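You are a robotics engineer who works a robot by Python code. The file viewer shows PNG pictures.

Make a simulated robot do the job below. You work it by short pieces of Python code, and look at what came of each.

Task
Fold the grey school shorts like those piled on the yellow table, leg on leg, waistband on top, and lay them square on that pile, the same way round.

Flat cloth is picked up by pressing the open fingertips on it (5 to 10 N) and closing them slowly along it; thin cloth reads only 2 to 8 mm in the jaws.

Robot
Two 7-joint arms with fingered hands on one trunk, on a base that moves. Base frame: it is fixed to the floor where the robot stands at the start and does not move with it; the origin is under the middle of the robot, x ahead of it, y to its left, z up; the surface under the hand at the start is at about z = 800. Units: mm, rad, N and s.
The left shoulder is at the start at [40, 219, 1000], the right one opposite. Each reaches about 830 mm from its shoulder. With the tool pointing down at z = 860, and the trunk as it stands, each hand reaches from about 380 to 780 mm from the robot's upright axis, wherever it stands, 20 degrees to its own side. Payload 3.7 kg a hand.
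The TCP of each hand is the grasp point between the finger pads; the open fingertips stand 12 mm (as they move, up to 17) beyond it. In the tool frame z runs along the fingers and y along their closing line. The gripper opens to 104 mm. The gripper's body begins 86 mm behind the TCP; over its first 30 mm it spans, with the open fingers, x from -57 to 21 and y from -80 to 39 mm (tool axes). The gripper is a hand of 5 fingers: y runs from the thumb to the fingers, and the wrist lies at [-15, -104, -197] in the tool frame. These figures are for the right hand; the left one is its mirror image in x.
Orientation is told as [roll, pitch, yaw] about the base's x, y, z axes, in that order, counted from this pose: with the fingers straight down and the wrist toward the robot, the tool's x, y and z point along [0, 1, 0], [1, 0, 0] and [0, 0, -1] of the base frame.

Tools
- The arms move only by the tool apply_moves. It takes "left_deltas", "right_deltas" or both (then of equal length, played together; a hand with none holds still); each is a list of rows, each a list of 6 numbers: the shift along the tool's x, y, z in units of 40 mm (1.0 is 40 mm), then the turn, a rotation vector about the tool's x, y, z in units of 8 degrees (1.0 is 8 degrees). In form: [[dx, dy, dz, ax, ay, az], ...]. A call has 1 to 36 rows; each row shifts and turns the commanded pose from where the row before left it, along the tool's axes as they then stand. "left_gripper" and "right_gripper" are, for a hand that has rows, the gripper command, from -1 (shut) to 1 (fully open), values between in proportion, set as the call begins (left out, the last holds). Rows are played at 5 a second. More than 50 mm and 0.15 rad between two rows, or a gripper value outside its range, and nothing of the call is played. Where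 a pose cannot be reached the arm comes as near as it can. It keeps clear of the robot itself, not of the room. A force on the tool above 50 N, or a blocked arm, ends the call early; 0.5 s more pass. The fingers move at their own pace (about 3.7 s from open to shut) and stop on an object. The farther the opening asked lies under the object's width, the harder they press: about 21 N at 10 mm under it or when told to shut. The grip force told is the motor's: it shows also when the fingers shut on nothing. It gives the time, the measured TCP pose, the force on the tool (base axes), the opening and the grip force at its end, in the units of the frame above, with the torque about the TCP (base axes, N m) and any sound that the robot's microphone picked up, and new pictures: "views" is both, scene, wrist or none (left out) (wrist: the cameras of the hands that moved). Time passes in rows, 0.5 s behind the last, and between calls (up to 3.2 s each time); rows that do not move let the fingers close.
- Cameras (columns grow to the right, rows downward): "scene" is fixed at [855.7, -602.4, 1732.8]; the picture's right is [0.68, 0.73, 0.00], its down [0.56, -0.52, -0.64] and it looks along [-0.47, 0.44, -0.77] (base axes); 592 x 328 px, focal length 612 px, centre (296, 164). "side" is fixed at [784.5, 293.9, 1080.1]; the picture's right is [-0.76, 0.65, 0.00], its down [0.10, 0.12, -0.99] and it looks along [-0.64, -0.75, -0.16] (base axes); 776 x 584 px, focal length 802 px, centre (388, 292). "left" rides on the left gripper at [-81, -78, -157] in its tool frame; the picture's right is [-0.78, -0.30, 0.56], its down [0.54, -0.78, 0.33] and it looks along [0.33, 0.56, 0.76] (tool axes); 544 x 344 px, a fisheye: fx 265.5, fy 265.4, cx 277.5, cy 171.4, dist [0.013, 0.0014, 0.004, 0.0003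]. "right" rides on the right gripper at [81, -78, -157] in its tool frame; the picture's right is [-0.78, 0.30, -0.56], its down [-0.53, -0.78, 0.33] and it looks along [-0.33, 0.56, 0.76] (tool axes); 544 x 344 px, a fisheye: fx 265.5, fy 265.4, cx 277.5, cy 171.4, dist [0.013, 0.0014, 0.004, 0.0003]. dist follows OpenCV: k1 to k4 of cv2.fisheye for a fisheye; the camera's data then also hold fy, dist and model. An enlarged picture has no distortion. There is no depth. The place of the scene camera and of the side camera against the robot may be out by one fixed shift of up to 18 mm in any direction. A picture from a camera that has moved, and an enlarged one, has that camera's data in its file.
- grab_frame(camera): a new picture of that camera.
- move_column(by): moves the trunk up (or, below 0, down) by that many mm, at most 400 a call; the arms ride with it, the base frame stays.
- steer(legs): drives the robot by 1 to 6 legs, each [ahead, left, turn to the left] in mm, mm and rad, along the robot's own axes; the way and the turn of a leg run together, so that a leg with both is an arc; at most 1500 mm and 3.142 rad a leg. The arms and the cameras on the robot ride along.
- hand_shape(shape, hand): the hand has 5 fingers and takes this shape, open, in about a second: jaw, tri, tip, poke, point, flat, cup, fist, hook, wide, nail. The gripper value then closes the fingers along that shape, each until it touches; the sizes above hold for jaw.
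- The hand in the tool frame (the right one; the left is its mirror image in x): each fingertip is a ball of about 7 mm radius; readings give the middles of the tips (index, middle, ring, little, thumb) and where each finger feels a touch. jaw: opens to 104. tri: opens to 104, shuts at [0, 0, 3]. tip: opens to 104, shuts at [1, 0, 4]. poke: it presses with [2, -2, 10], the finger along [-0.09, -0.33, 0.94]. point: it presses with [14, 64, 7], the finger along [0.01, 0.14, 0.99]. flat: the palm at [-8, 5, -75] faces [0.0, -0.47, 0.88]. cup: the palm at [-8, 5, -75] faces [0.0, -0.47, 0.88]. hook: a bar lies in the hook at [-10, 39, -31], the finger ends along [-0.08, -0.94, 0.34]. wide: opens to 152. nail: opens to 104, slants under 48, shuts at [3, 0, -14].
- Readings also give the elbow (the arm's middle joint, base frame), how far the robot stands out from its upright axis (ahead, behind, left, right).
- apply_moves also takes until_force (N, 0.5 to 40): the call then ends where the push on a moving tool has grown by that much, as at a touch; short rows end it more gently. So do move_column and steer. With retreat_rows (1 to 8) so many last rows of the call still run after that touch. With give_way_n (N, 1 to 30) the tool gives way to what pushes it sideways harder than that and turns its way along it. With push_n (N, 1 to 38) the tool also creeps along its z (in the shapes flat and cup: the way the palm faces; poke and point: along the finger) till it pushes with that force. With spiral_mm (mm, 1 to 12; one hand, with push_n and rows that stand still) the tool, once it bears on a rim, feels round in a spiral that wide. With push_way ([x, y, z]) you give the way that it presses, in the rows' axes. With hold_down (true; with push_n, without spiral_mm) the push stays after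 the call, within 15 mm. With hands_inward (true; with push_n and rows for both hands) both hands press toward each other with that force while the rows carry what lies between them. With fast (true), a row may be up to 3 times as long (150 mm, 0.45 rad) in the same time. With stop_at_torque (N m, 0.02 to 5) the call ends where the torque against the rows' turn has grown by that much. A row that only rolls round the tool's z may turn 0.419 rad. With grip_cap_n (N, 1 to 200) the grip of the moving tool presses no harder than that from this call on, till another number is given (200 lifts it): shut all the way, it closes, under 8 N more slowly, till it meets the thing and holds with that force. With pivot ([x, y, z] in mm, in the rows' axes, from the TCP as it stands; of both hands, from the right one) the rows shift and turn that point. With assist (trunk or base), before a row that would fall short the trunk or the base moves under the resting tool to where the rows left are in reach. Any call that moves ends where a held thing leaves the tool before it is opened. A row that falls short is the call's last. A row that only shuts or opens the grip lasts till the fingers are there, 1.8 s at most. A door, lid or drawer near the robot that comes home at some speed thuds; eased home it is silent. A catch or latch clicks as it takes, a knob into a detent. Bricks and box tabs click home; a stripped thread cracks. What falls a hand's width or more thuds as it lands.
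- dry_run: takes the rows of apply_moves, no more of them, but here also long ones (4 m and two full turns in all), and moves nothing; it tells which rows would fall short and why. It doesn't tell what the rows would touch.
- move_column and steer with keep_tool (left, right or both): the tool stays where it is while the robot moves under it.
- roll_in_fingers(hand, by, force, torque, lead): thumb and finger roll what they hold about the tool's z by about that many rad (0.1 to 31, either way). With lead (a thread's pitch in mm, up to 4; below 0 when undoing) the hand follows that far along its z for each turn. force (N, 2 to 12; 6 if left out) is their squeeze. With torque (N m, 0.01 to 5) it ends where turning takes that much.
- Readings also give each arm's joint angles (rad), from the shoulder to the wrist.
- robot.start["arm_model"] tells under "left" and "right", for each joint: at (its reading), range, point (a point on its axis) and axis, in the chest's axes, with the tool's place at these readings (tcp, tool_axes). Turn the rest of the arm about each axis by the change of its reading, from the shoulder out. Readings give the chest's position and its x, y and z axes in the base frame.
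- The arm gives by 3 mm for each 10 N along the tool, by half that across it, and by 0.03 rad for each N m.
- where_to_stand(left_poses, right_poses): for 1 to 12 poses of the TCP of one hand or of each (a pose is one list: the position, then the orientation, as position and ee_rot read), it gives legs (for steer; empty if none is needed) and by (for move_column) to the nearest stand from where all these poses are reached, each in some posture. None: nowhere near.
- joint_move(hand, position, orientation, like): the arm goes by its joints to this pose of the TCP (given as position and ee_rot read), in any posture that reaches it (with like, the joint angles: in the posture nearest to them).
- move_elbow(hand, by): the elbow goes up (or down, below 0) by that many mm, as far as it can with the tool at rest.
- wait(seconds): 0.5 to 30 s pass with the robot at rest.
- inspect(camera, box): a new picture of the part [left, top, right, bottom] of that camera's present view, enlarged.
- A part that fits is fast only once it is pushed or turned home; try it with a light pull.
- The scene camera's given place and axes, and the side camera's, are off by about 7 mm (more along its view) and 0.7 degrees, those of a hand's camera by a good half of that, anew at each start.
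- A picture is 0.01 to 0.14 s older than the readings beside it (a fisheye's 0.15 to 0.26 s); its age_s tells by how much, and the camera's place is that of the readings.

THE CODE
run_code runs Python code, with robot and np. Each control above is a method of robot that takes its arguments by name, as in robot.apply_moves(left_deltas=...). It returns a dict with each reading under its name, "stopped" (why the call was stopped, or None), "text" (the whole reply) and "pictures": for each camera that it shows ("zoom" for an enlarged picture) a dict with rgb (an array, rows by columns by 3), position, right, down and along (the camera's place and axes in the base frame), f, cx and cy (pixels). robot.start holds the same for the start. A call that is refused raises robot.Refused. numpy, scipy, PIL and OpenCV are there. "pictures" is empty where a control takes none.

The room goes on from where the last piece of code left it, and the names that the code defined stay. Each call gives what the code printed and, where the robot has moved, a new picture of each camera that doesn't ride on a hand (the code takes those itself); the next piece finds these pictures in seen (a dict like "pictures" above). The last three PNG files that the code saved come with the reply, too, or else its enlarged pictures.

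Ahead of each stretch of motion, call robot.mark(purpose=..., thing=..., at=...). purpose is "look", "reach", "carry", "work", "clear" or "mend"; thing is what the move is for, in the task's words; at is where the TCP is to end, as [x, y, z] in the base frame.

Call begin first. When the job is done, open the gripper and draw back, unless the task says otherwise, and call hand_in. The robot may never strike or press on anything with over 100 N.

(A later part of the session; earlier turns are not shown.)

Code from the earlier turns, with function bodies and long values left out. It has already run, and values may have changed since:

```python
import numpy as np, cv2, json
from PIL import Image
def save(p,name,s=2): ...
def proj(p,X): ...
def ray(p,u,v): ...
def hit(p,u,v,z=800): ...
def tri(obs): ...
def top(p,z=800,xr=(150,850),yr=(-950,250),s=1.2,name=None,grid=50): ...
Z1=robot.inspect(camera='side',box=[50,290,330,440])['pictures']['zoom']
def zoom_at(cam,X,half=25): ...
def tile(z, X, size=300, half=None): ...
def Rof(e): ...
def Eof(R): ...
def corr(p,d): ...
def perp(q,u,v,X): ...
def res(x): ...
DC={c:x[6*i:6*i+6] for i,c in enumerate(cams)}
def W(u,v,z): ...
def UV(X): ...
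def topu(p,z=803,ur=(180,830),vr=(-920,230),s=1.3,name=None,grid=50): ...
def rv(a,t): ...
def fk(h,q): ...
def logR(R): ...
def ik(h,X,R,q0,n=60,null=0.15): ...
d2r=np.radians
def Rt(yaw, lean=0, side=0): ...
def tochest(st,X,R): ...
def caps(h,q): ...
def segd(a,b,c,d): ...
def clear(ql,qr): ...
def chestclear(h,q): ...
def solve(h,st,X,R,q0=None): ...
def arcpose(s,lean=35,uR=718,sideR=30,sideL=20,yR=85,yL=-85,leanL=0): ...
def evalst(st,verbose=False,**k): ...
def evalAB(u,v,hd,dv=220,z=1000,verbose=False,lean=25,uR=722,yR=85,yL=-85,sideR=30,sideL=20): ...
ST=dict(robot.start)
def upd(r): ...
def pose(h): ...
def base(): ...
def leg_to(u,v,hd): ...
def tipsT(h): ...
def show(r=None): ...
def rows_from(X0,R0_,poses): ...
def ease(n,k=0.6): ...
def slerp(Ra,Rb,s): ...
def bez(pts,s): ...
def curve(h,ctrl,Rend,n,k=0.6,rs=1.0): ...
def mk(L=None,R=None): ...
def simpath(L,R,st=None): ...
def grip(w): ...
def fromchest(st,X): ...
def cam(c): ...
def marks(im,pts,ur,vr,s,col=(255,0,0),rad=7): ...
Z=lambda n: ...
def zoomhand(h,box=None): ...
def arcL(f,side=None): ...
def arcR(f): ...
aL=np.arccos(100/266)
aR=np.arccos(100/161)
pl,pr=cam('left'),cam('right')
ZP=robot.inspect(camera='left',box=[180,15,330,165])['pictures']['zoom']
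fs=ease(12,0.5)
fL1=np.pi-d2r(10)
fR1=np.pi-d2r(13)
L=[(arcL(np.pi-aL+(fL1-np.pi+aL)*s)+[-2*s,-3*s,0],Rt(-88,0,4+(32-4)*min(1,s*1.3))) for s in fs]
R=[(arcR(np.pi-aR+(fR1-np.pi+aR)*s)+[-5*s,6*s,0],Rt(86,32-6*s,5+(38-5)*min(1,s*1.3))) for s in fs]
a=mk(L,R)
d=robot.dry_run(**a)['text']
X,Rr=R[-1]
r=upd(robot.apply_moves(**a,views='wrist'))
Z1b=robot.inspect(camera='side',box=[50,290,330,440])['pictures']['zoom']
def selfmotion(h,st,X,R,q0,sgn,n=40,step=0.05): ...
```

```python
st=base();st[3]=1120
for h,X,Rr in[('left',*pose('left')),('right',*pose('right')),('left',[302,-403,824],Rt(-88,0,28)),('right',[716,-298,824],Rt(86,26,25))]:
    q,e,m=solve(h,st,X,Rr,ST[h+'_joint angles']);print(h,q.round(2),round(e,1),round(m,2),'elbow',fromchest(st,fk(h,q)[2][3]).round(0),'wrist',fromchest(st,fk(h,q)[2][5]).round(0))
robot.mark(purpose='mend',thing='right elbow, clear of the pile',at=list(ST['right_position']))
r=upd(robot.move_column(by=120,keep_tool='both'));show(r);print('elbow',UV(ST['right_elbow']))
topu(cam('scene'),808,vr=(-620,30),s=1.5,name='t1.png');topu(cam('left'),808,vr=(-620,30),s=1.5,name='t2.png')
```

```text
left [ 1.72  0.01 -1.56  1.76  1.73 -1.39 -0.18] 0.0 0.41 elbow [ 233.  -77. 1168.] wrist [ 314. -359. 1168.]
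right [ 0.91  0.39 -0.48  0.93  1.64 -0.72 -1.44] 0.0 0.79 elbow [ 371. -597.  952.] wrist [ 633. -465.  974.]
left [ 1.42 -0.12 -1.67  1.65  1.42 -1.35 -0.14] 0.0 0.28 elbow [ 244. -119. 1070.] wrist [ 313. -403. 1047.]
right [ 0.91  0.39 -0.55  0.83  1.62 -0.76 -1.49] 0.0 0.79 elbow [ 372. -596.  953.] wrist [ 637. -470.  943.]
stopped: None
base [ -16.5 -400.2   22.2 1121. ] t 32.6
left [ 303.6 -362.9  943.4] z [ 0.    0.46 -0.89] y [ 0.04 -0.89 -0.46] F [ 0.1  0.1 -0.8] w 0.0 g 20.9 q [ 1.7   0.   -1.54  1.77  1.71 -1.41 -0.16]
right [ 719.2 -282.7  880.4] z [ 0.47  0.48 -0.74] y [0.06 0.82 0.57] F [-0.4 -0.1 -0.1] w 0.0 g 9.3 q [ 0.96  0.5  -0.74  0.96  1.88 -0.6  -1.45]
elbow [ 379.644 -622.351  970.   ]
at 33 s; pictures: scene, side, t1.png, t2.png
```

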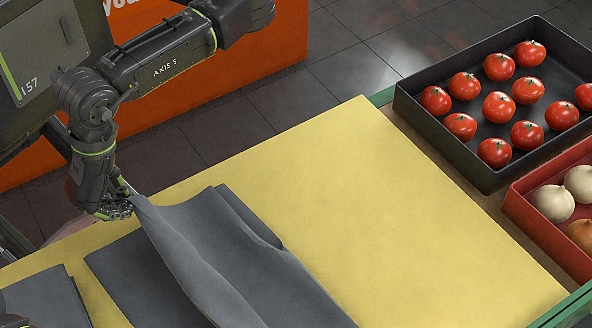

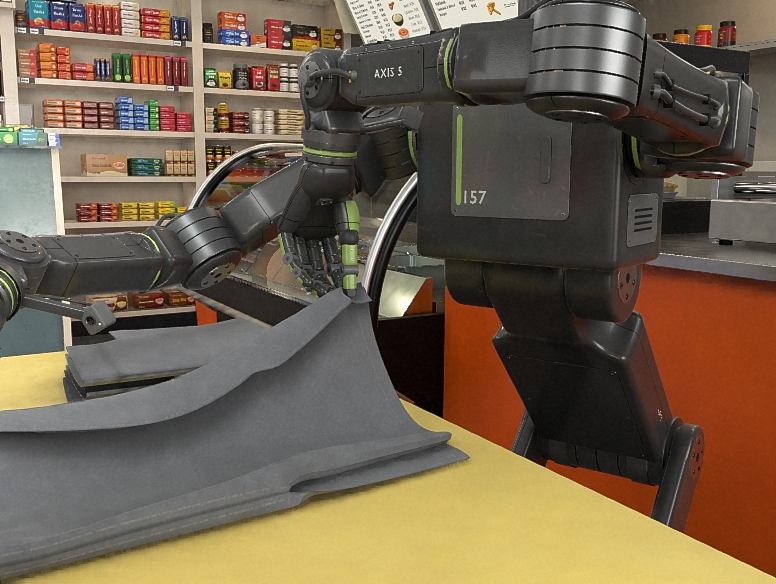

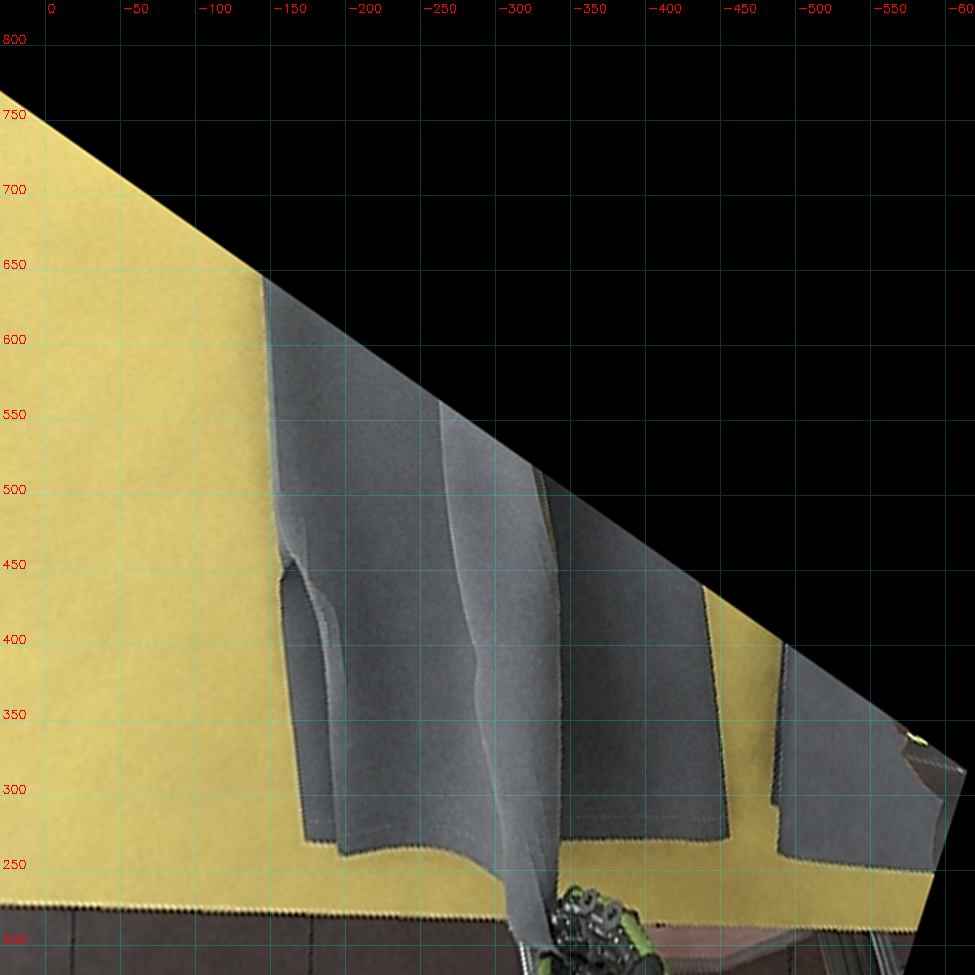

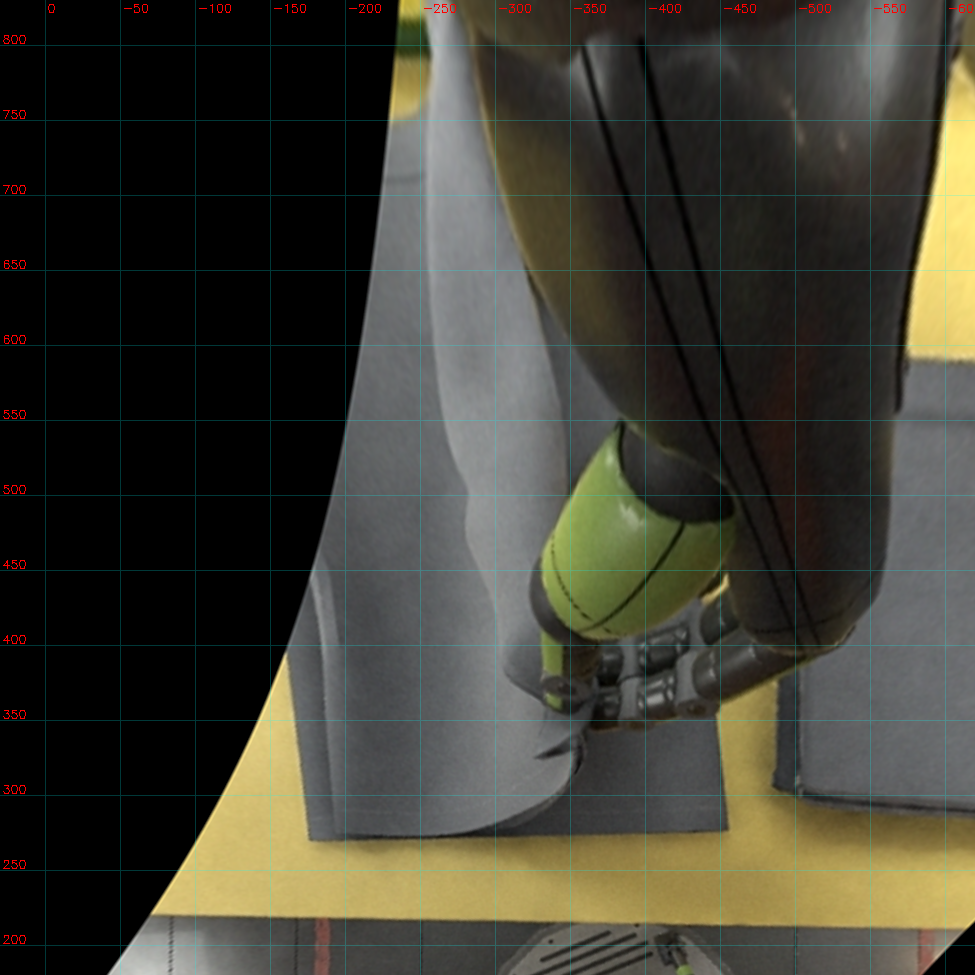

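```python
L=curve('left',[[303,-402,885],[303,-405,823]],Rt(-88,0,28),10,k=0.6);R=curve('right',[[718,-299,855],[718,-301,823]],Rt(86,27,27),10,k=0.6)
simpath(L,R);a=mk(L,R);d=robot.dry_run(**a)['text'];print(d)
X,Rr=R[-1];print('cam',(X+Rr@[81,-78,-157]).round(0),'wrist',(X+Rr@[-15,-104,-197]).round(0),'thumb base',(X+Rr@[0,-80,-100]).round(0))
assert 'fall short' not in d
robot.mark(purpose='work',thing='grey school shorts, lay left leg on right leg',at=list(W(*L[-1][0])))
r=upd(robot.apply_moves(**a,views='wrist'));show(r);print('elbow',UV(ST['right_elbow']))
for h in('left','right'): save(r['pictures'][h],h+'.png',2)
```

```text
errL 0 marL 0.27 errR 0 marR 0.72 clear 44 chest 76 185 [ 1.41 -0.13 -1.67  1.64  1.41 -1.35 -0.15] [ 0.86  0.32 -0.32  0.82  1.48 -0.83 -1.55]
left_deltas 10 max step 16.6 0.001
right_deltas 10 max step 7.8 0.014
every row is in reach
left fingertips at the last pose, as now bent (base frame): [[226.0, -452.0, 816.0], [242.0, -452.0, 818.0], [260.0, -452.0, 823.0], [274.0, -462.0, 833.0], [231.0, -441.0, 824.0]]
right fingertips at the last pose, as now bent (base frame): [[657.0, -404.0, 821.0], [673.0, -414.0, 827.0], [682.0, -424.0, 834.0], [688.0, -433.0, 851.0], [660.0, -419.0, 818.0]]
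cam [ 570. -411.  880.] wrist [ 635. -476.  935.] thumb base [ 668. -411.  864.]
stopped: None
base [ -16.5 -400.2   22.2 1120.9] t 35.6
left [ 301.9 -406.   826.2] z [ 0.    0.47 -0.88] y [ 0.04 -0.88 -0.47] F [-0.1 -0.2  5.3] w 0.0 g 21.2 q [ 1.37 -0.13 -1.62  1.66  1.37 -1.4  -0.13]
right [ 717.2 -301.6  825. ] z [ 0.45  0.41 -0.79] y [0.06 0.87 0.48] F [-0.8  0.3  2.6] w 0.0 g 10.9 q [ 0.94  0.48 -0.76  0.87  1.87 -0.64 -1.55]
elbow [ 375.884 -618.007  962.8  ]
at 36 s; pictures: scene, side, left.png, right.png
```

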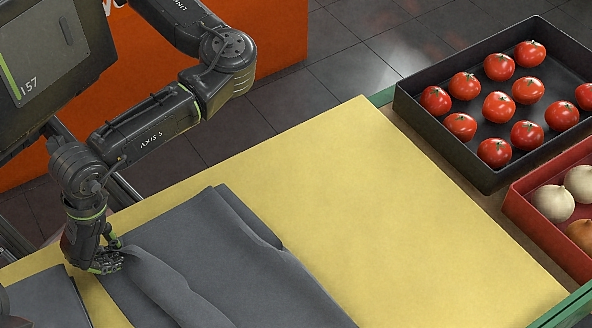

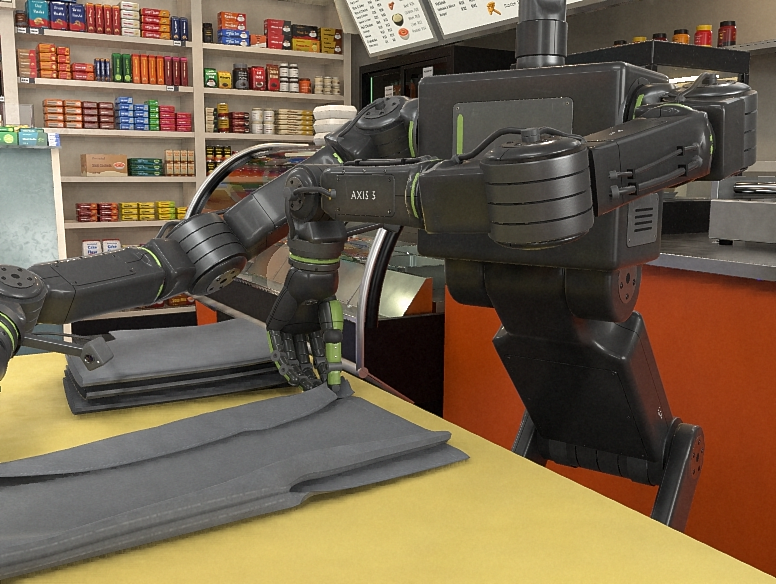

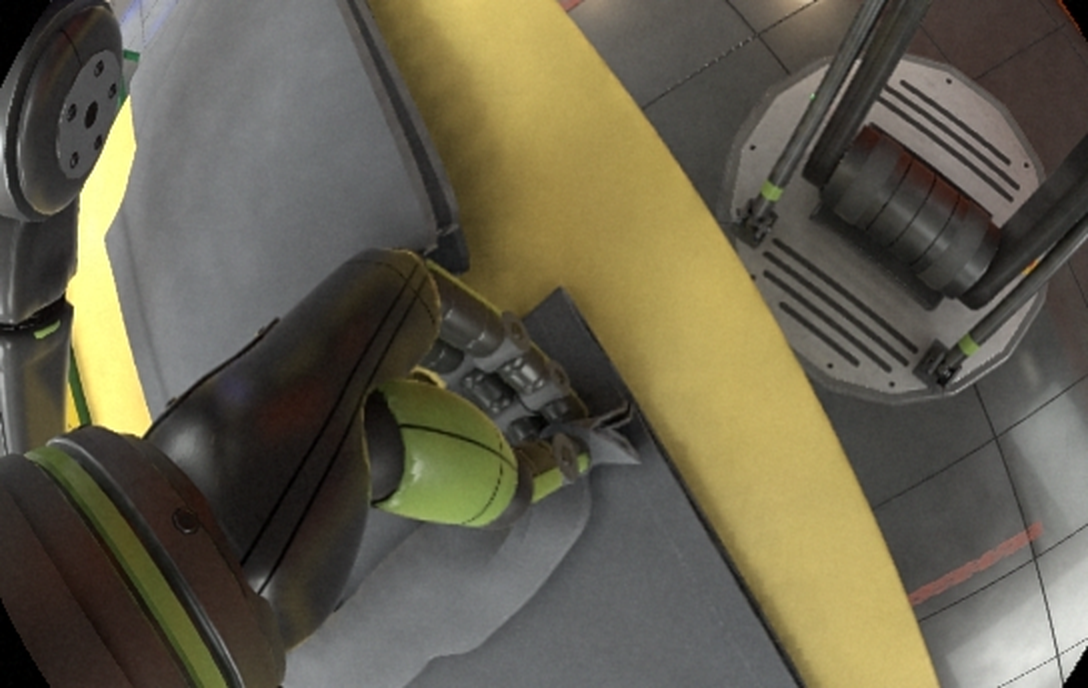

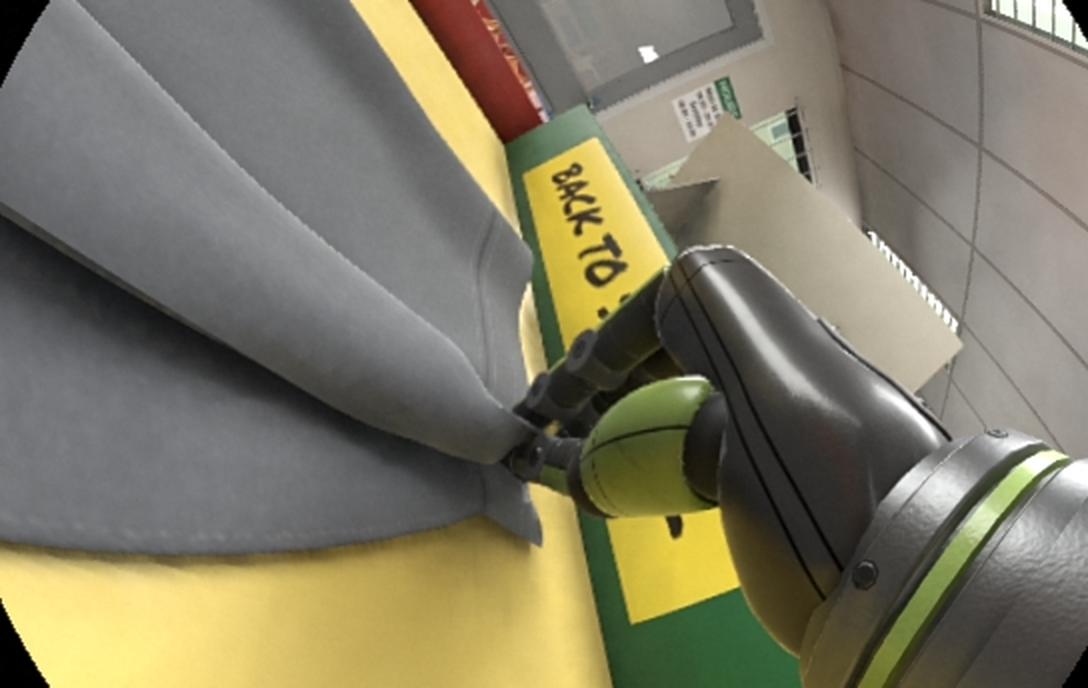

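```python
L=curve('left',[[302,-404,840],[302,-412,845],[304,-440,885]],Rt(-88,0,8),11,k=0.3);R=curve('right',[[717,-300,840],[717,-310,845],[714,-340,880]],Rt(86,27,12),11,k=0.3)
simpath(L,R);a=mk(L,R);d=robot.dry_run(**a)['text'];print(d[:80])
assert 'fall short' not in d
robot.mark(purpose='clear',thing='grey school shorts',at=list(W(*L[-1][0])))
r=upd(robot.apply_moves(**a,left_gripper=grip(42),right_gripper=grip(42),views='wrist'));show(r);print('elbow',UV(ST['right_elbow']))
for h in('left','right'): save(r['pictures'][h],h+'.png',2)
```

```text
errL 0 marL 0.29 errR 0 marR 0.77 clear 58 chest 76 194 [ 1.37 -0.01 -1.47  1.75  1.48 -1.21 -0.2 ] [ 0.97  0.49 -0.56  1.06  1.27 -0.96 -1.14]
left_deltas 11 max step 10.0 0.037
right_deltas 11 max step 9.6 0.028
every row is in reach
left fingertips at the last pose, as now bent (base frame)
stopped: None
base [ -16.5 -400.2   22.2 1120.8] t 39.1
left [ 304.8 -438.8  882.6] z [-0.    0.14 -0.99] y [ 0.03 -0.99 -0.14] F [-0.2  0.1 -0.3] w 41.6 g 0.0 q [ 1.32 -0.01 -1.43  1.76  1.44 -1.25 -0.2 ]
right [ 714.5 -338.7  879. ] z [ 0.45  0.18 -0.87] y [0.06 0.97 0.23] F [0.  0.4 0.3] w 43.6 g 0.1 q [ 1.13  0.64 -0.99  1.08  1.56 -0.76 -1.08]
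elbow [ 396.164 -654.18  1019.1  ]
at 39 s; pictures: scene, side, left.png, right.png
```

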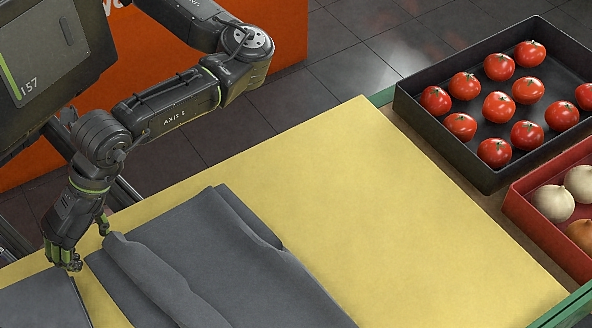

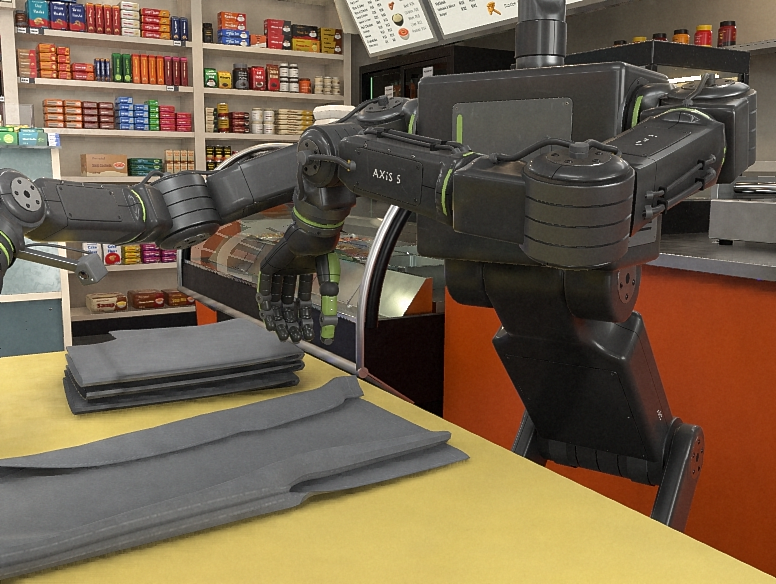

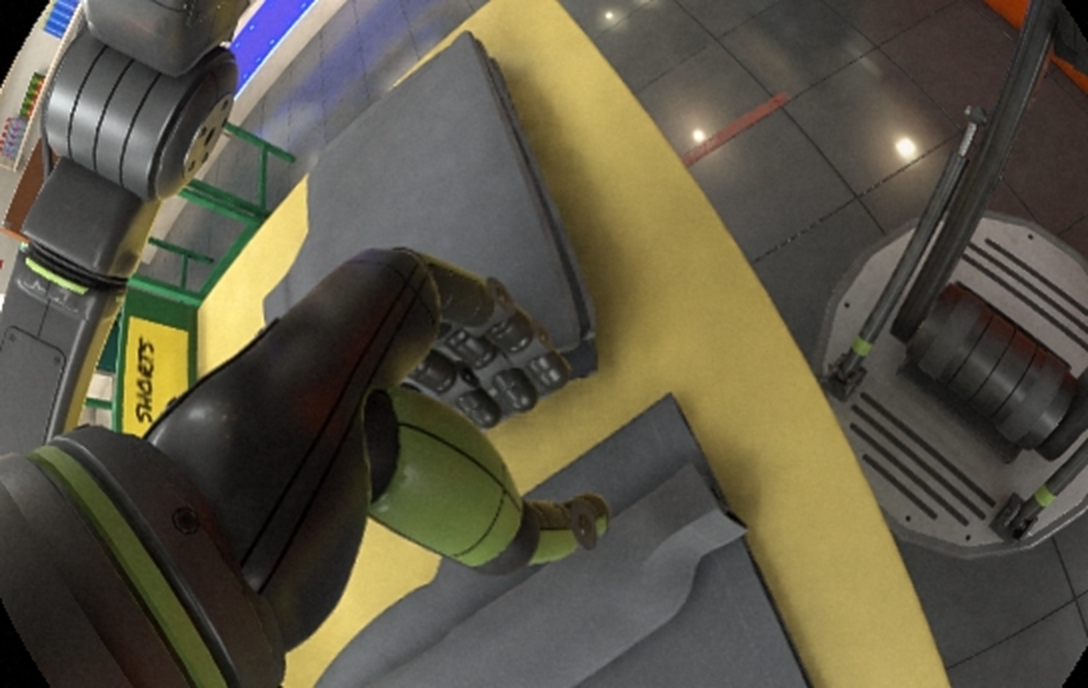

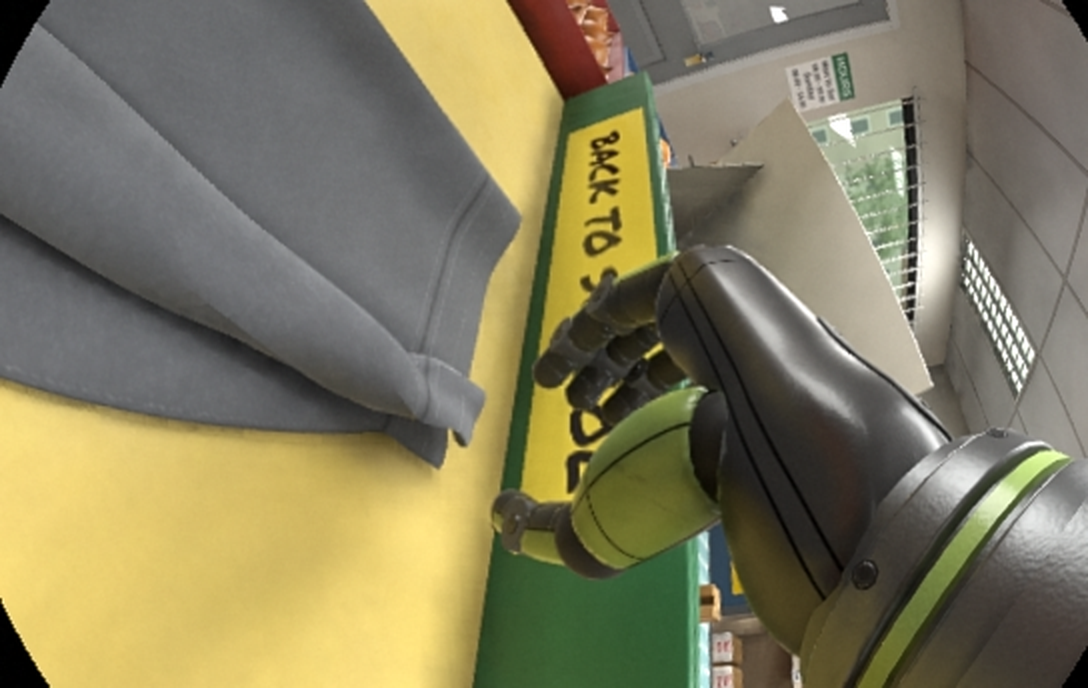

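```python
pl,pr,ps,pc=cam('left'),cam('right'),cam('side'),cam('scene')
ur,vr=(230,800),(-520,-100)
Image.fromarray(np.hstack([topu(p,818,ur,vr,1.3) for p in(pc,pl,pr)])).save('t1.png')
ZS=robot.inspect(camera='side',box=[0,340,390,584])['pictures']['zoom'];save(ZS,'t2.png',1.6)
ZL=robot.inspect(camera='left',box=[230,170,404,344])['pictures']['zoom'];ZR=robot.inspect(camera='right',box=[120,90,280,250])['pictures']['zoom']
Image.fromarray(np.hstack([ZL['rgb'],ZR['rgb']]).astype(np.uint8)).save('t3.png')
```

```text
at 39 s; pictures: t1.png, t2.png, t3.png
```

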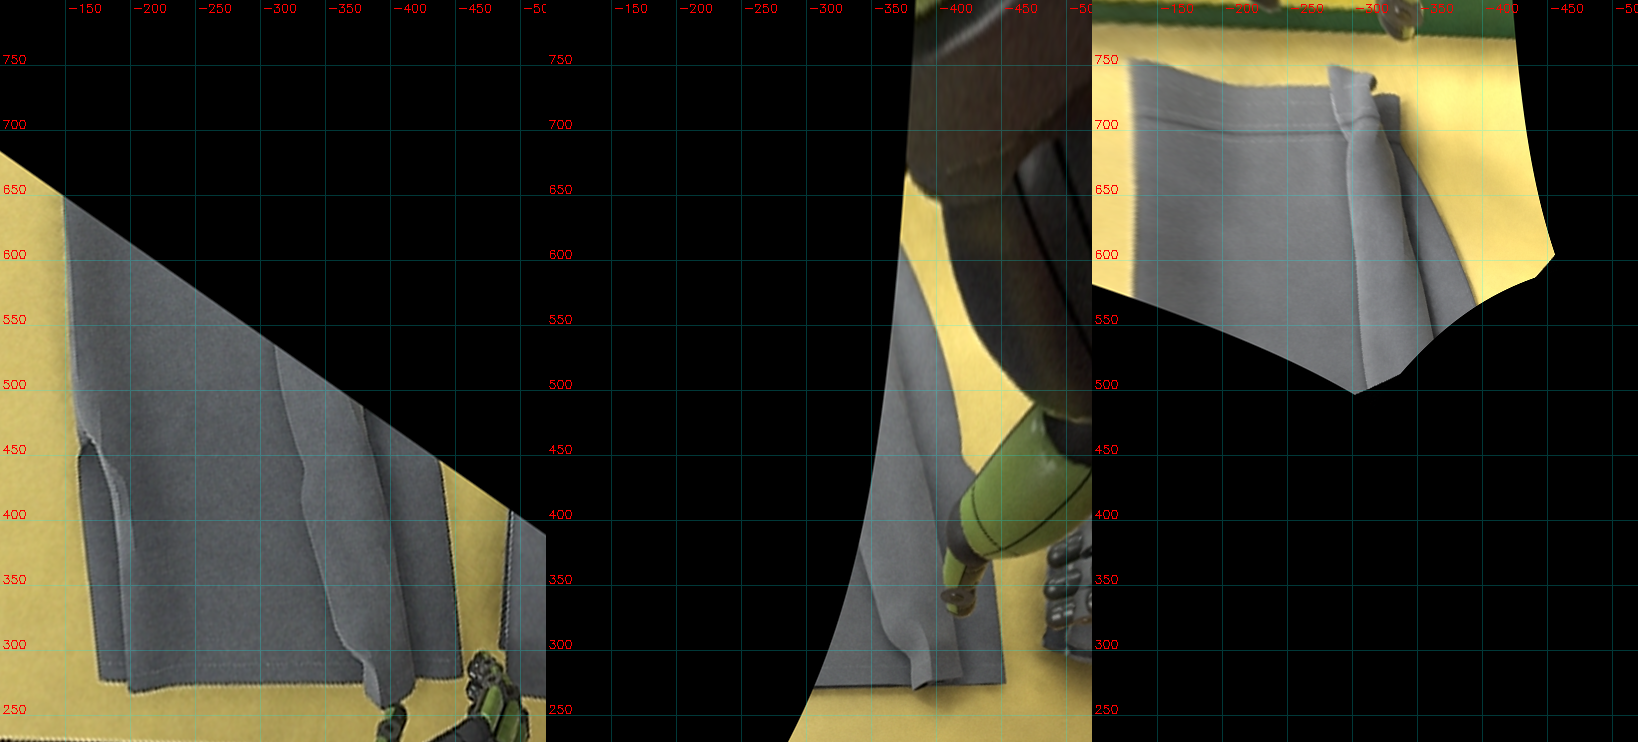

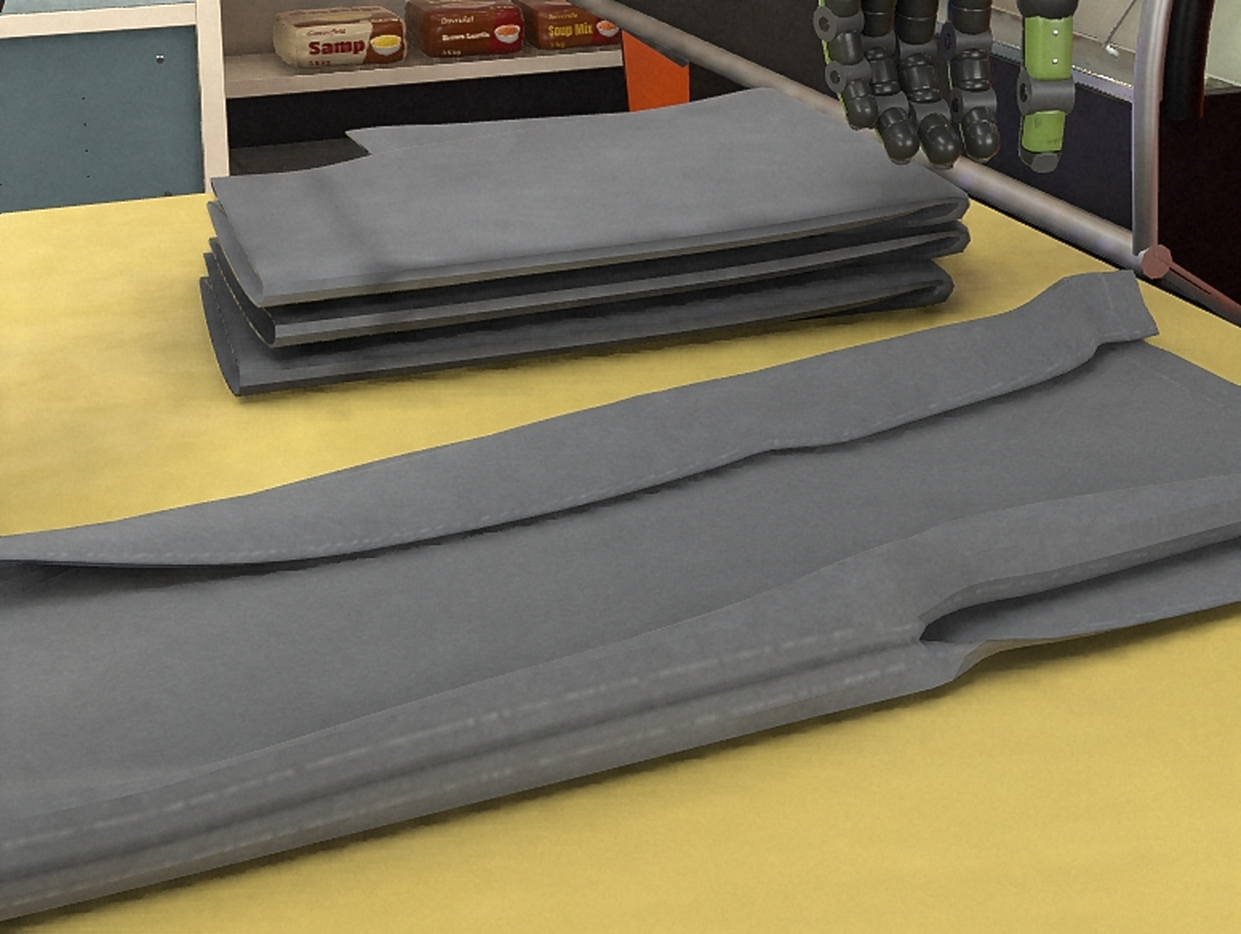

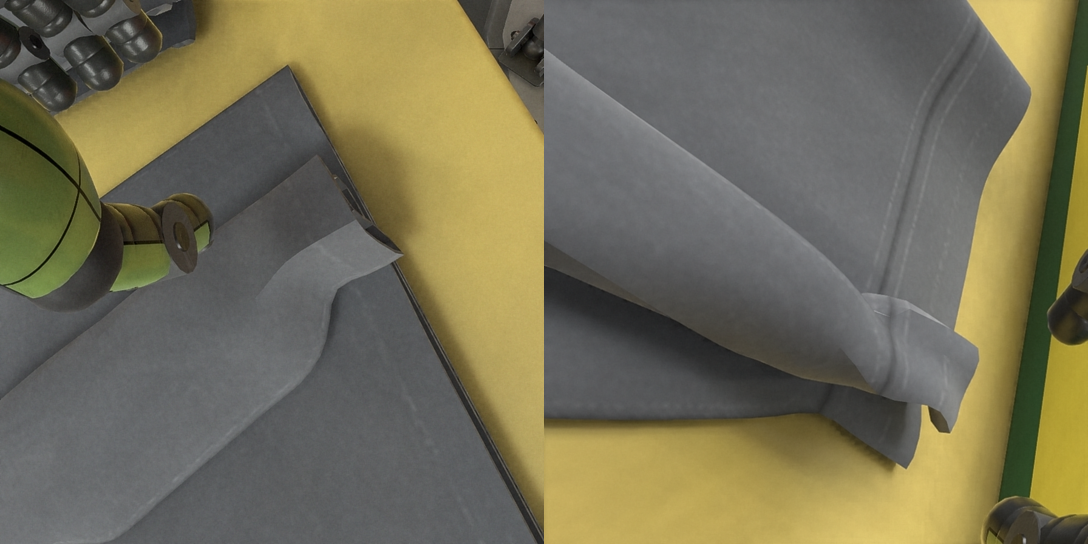

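```python
zs=corr(ZS,DC['side'])
sc=cam('scene');Xn=W(440,-333,818);print(tri([(zs,772/1.6,451/1.6),(sc,*proj(sc,Xn))]), UV(tri([(zs,772/1.6,451/1.6),(sc,*proj(sc,Xn))])[0]))
print('hem corner of flap',UV(tri([(zs,1158/1.6,334/1.6),(ZL,402,255)])[0]))
RL2=Rt(-80,0,-30);RR2=Rt(98,8,-24)
oL=RL2@np.array(ST['left_fingertips'][4]);oR=RR2@np.array(ST['right_fingertips'][0])
tL=np.array([368,-322,828.]);tR=np.array([575,-280,828.])
L=curve('left',[tL-oL+[0,-10,70],tL-oL],RL2,12,rs=0.85);R=curve('right',[tR-oR+[20,0,70],tR-oR],RR2,12,rs=0.85)
simpath(L,R);a=mk(L,R);d=robot.dry_run(**a)['text'];print(d)
for h,(X,Rr) in(('left',L[-1]),('right',R[-1])): print(h,(X+np.array(ST[h+'_fingertips'])@Rr.T).round(0))
print([ (X+np.array(ST['left_fingertips'])@Rr.T)[:,2].min().round(0) for X,Rr in L],[ (X+np.array(ST['right_fingertips'])@Rr.T)[:,2].min().round(0) for X,Rr in R])
```

```text
(array([ 375.647, -398.661,  809.503]), [np.float64(0.3), np.float64(0.3)]) [ 435.714 -331.955  809.503]
hem corner of flap [ 268.833 -380.155  811.56 ]
errL 0 marL 0.43 errR 0 marR 0.60 clear 73 chest 98 227 [ 0.77  0.3  -0.94  1.56  1.75 -1.11 -0.96] [ 1.38  0.33 -1.36  0.98  1.43 -1.39 -0.76]
left_deltas 12 max step 16.0 0.086
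right_deltas 12 max step 17.7 0.099
every row is in reach
left fingertips at the last pose, as now bent (base frame): [[306.0, -427.0, 855.0], [323.0, -427.0, 854.0], [340.0, -426.0, 855.0], [357.0, -421.0, 866.0], [311.0, -377.0, 828.0]]
right fingertips at the last pose, as now bent (base frame): [[522.0, -370.0, 827.0], [539.0, -370.0, 829.0], [555.0, -367.0, 833.0], [569.0, -359.0, 844.0], [527.0, -421.0, 853.0]]
left [[ 372. -372.  855.]
 [ 388. -370.  853.]
 [ 406. -365.  855.]
 [ 421. -359.  867.]
 [ 368. -322.  828.]]
right [[ 575. -280.  828.]
 [ 592. -277.  829.]
 [ 607. -272.  833.]
 [ 619. -263.  844.]
 [ 589. -330.  853.]]
[np.float64(878.0), np.float64(882.0), np.float64(887.0), np.float64(887.0), np.float64(885.0), np.float64(879.0), np.float64(872.0), np.float64(863.0), np.float64(852.0), np.float64(842.0), np.float64(834.0), np.float64(828.0)] [np.float64(874.0), np.float64(879.0), np.float64(884.0), np.float64(885.0), np.float64(882.0), np.float64(878.0), np.float64(871.0), np.float64(862.0), np.float64(852.0), np.float64(842.0), np.float64(834.0), np.float64(828.0)]
at 39 s; pictures: scene, side
```

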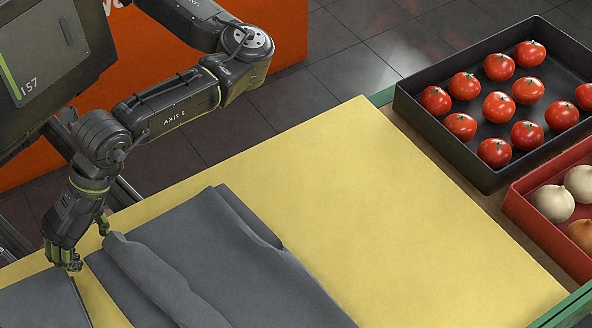

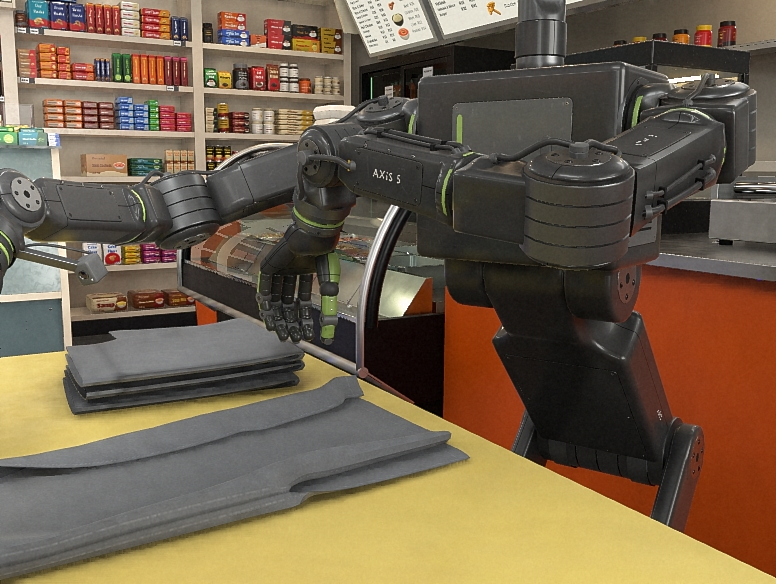

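```python
tL=np.array([368,-320,821.]);tR=np.array([575,-278,819.])
L=curve('left',[tL-oL+[0,-5,75],tL-oL],RL2,12,rs=0.85);R=curve('right',[tR-oR+[15,0,75],tR-oR],RR2,12,rs=0.85)
robot.mark(purpose='mend',thing='turned-back outer edge of the grey school shorts',at=list(W(*L[-1][0])))
r=upd(robot.apply_moves(**mk(L,R)));show(r)
r=upd(robot.apply_moves(left_deltas=Z(4),right_deltas=Z(4),push_n=2,views='wrist'));show(r)
print({k:ST.get(k) for k in('left_touch','right_touch')})
for h in('left','right'): print(tipsT(h).round(0));save(r['pictures'][h],h+'.png',2)
```

```text
left_deltas 12 max step 16.6 0.086
right_deltas 12 max step 18.2 0.099
stopped: None
base [ -16.5 -400.2   22.2 1120.7] t 42.5
left [ 372.3 -342.3  837.6] z [-0.01 -0.5  -0.87] y [ 0.17 -0.85  0.49] F [-0.1  0.2 -0.1] w 41.6 g 0.0 q [ 0.85  0.36 -1.08  1.57  1.86 -1.01 -1.  ]
right [ 584.6 -300.5  834.8] z [ 0.14 -0.4  -0.91] y [-0.13  0.9  -0.42] F [-0.4  0.   0.3] w 43.6 g 0.2 q [ 1.35  0.34 -1.33  1.    1.39 -1.39 -0.74]
stopped: None
base [ -16.5 -400.2   22.2 1120.7] t 43.7
left [ 372.8 -343.9  834.3] z [-0.01 -0.5  -0.87] y [ 0.17 -0.85  0.49] F [-0.3  0.7  0.4] w 41.6 g 0.1 q [ 0.84  0.35 -1.08  1.56  1.86 -1.01 -1.  ]
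right [ 584.7 -301.1  831.5] z [ 0.14 -0.4  -0.91] y [-0.13  0.9  -0.42] F [-0.2  0.4  0.5] w 43.6 g 0.0 q [ 1.34  0.34 -1.33  1.    1.39 -1.38 -0.75]
{'left_touch': [None, None, None, None, [-4.2, -36.9, 11.8]], 'right_touch': [[10.2, 7.2, 11.8], None, None, None, None]}
[[ 371. -371.  845.]
 [ 388. -369.  843.]
 [ 405. -364.  844.]
 [ 421. -357.  856.]
 [ 368. -321.  818.]]
[[ 576. -279.  816.]
 [ 593. -276.  817.]
 [ 607. -271.  821.]
 [ 620. -262.  832.]
 [ 589. -329.  841.]]
at 44 s; pictures: scene, side, left.png, right.png
```

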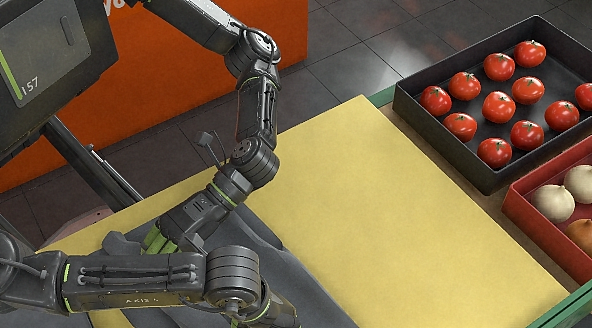

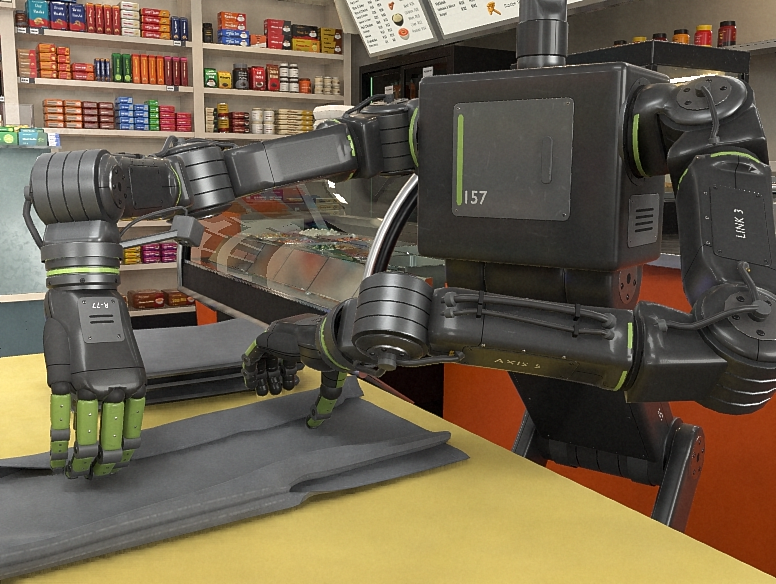

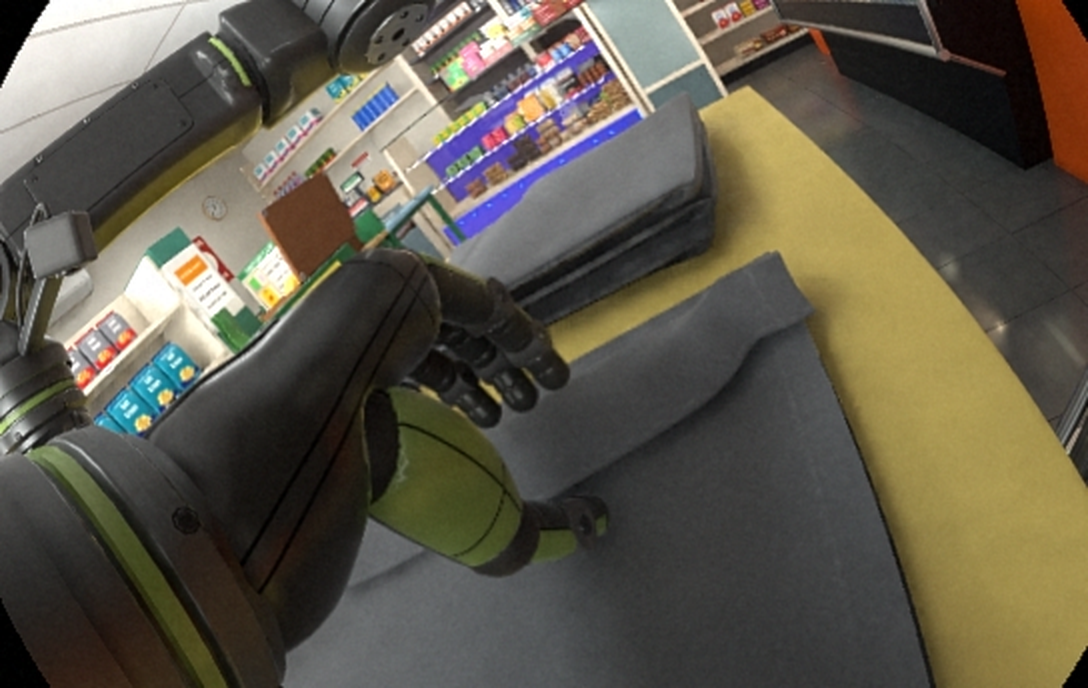

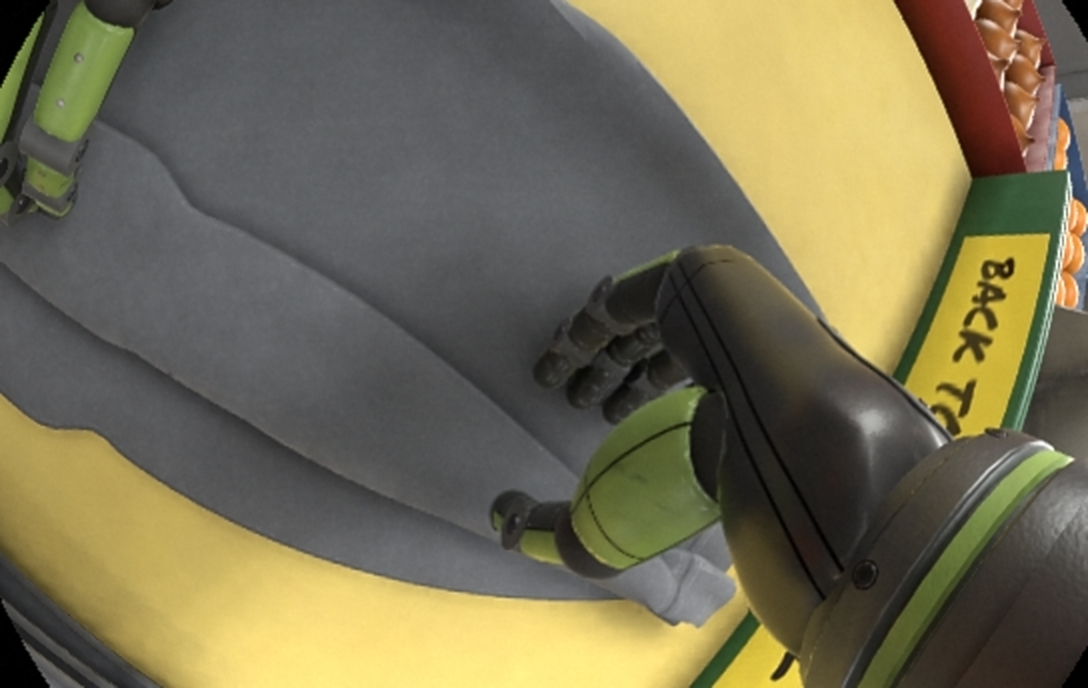

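```python
A=robot.inspect(camera='side',box=[270,380,380,460])['pictures']['zoom'];B=robot.inspect(camera='side',box=[30,420,160,510])['pictures']['zoom']
Image.fromarray(np.hstack([A['rgb'],B['rgb']]).astype(np.uint8)).save('t1.png')
r=upd(robot.wait(seconds=0.5));print(r['text'])
```

```text
clock: 44.2
left_position: [311.6, -400.2, 834.4]
left_ee_rot: [-0.105, -0.512, -1.534]
left_contact_force: [-0.1, 0.6, 0.3]
left_mean force: [-0.15, 0.62, 0.38]
left_torque: [-0.02, -0.01, 0.02]
left_width: 41.6
left_grip_force: 0.0
left_shape: jaw
left_fingertips: [[-6.2, 27.7, 4.4], [10.3, 27.8, 4.8], [28.2, 27.9, 1.4], [43.0, 30.5, -12.4], [-0.2, -28.8, 2.7]]
left_joint angles: [0.843, 0.354, -1.082, 1.559, 1.859, -1.009, -1.004]
left_elbow: [115.1, -24.0, 926.0]
right_position: [527.6, -392.6, 831.6]
right_ee_rot: [-0.079, 0.431, 1.552]
right_contact_force: [-0.2, 0.4, 0.5]
right_mean force: [-0.21, 0.3, 0.46]
right_torque: [-0.04, -0.05, 0.0]
right_width: 43.6
right_grip_force: 0.0
right_shape: jaw
right_fingertips: [[6.0, 28.0, 3.8], [-11.4, 28.0, 4.4], [-26.9, 28.4, 0.1], [-41.6, 30.6, -11.9], [-0.5, -29.3, 3.0]]
right_joint angles: [1.342, 0.34, -1.328, 0.998, 1.391, -1.382, -0.749]
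right_elbow: [316.9, -613.1, 1057.0]
trunk travel left (down, up): [-359.0, 113.0]
robot x, y, heading: [-81.6, -392.1, 0.224]
stands out: [660.0, 370.0, 390.0, 380.0]
chest position: [-78.2, -389.0, 1120.7]
chest axes: [[0.9751, 0.2218, -0.0027], [-0.2218, 0.9751, 0.0003], [0.0027, 0.0004, 1.0]]
stops so far: 1
at 44 s; pictures: scene, side, t1.png
```

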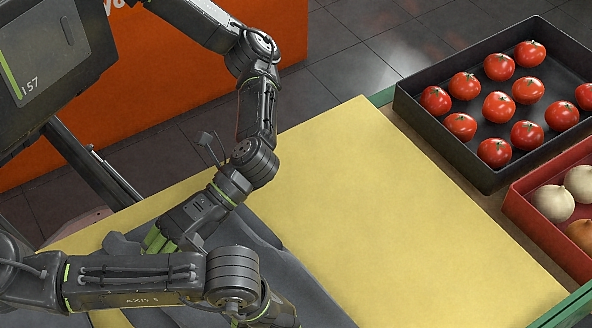

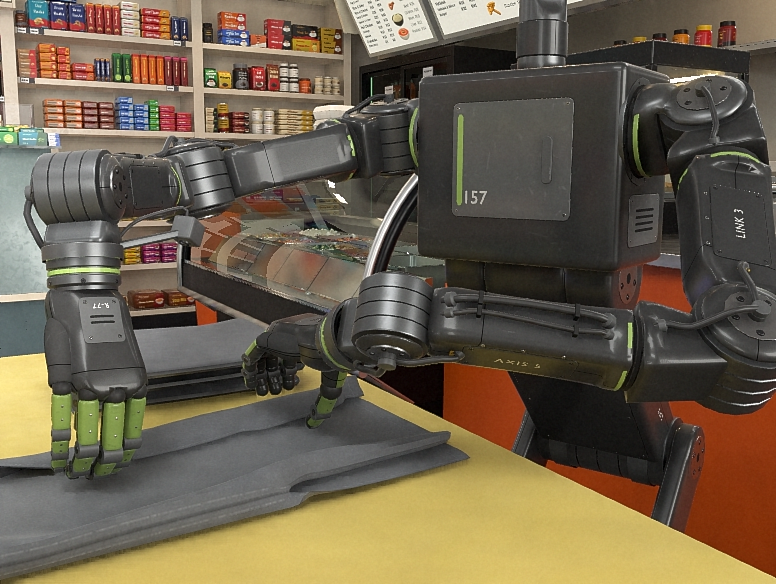

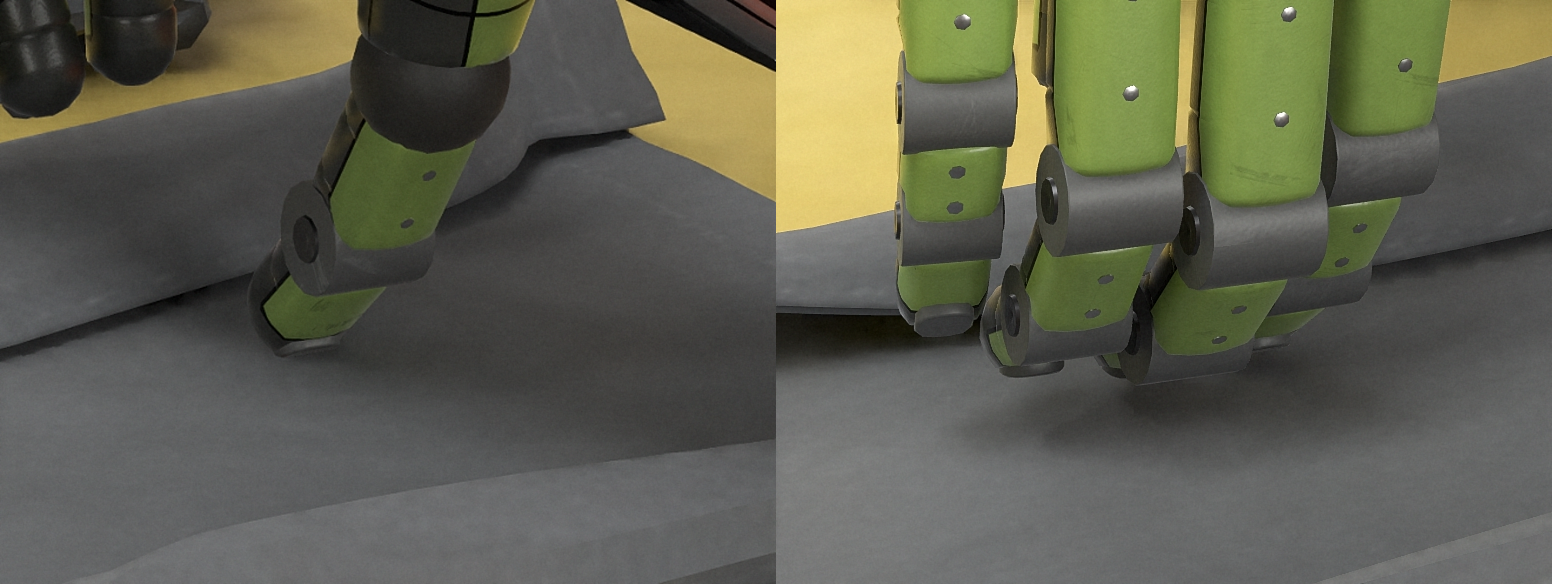

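```python
XL,RLc=pose('left');XR,RRc=pose('right')
L=curve('left',[XL+[3,-20,0],XL+[6,-40,0],XL+[10,-62,2]],RLc,10,k=0.3);R=curve('right',[XR+[3,-18,-3],XR+[6,-38,-2],XR+[10,-58,0]],RRc,10,k=0.3)
robot.mark(purpose='mend',thing='turned-back outer edge of the grey school shorts, stroke it flat',at=list(W(*L[-1][0])))
r=upd(robot.apply_moves(**mk(L,R),views='wrist'));show(r)
for h in('left','right'): print(tipsT(h).round(0));save(r['pictures'][h],h+'.png',2)
```

```text
left_deltas 10 max step 7.2 0.0
right_deltas 10 max step 6.8 0.0
stopped: None
base [ -16.5 -400.2   22.2 1120.5] t 46.8
left [ 382.5 -406.2  836.2] z [-0.01 -0.5  -0.87] y [ 0.17 -0.85  0.49] F [-0.3  0.7 -0.1] w 43.2 g 0.1 q [ 0.86  0.21 -1.13  1.51  1.76 -0.94 -0.92]
right [ 595.  -359.9  831.7] z [ 0.14 -0.4  -0.91] y [-0.13  0.9  -0.42] F [-0.7  0.3  0.1] w 43.6 g 0.0 q [ 1.31  0.5  -1.3   1.12  1.4  -1.4  -0.79]
[[ 381. -433.  847.]
 [ 397. -431.  845.]
 [ 415. -427.  846.]
 [ 430. -420.  858.]
 [ 377. -383.  820.]]
[[ 586. -337.  816.]
 [ 603. -334.  817.]
 [ 618. -330.  822.]
 [ 630. -320.  833.]
 [ 600. -387.  841.]]
at 47 s; pictures: scene, side, left.png, right.png
```

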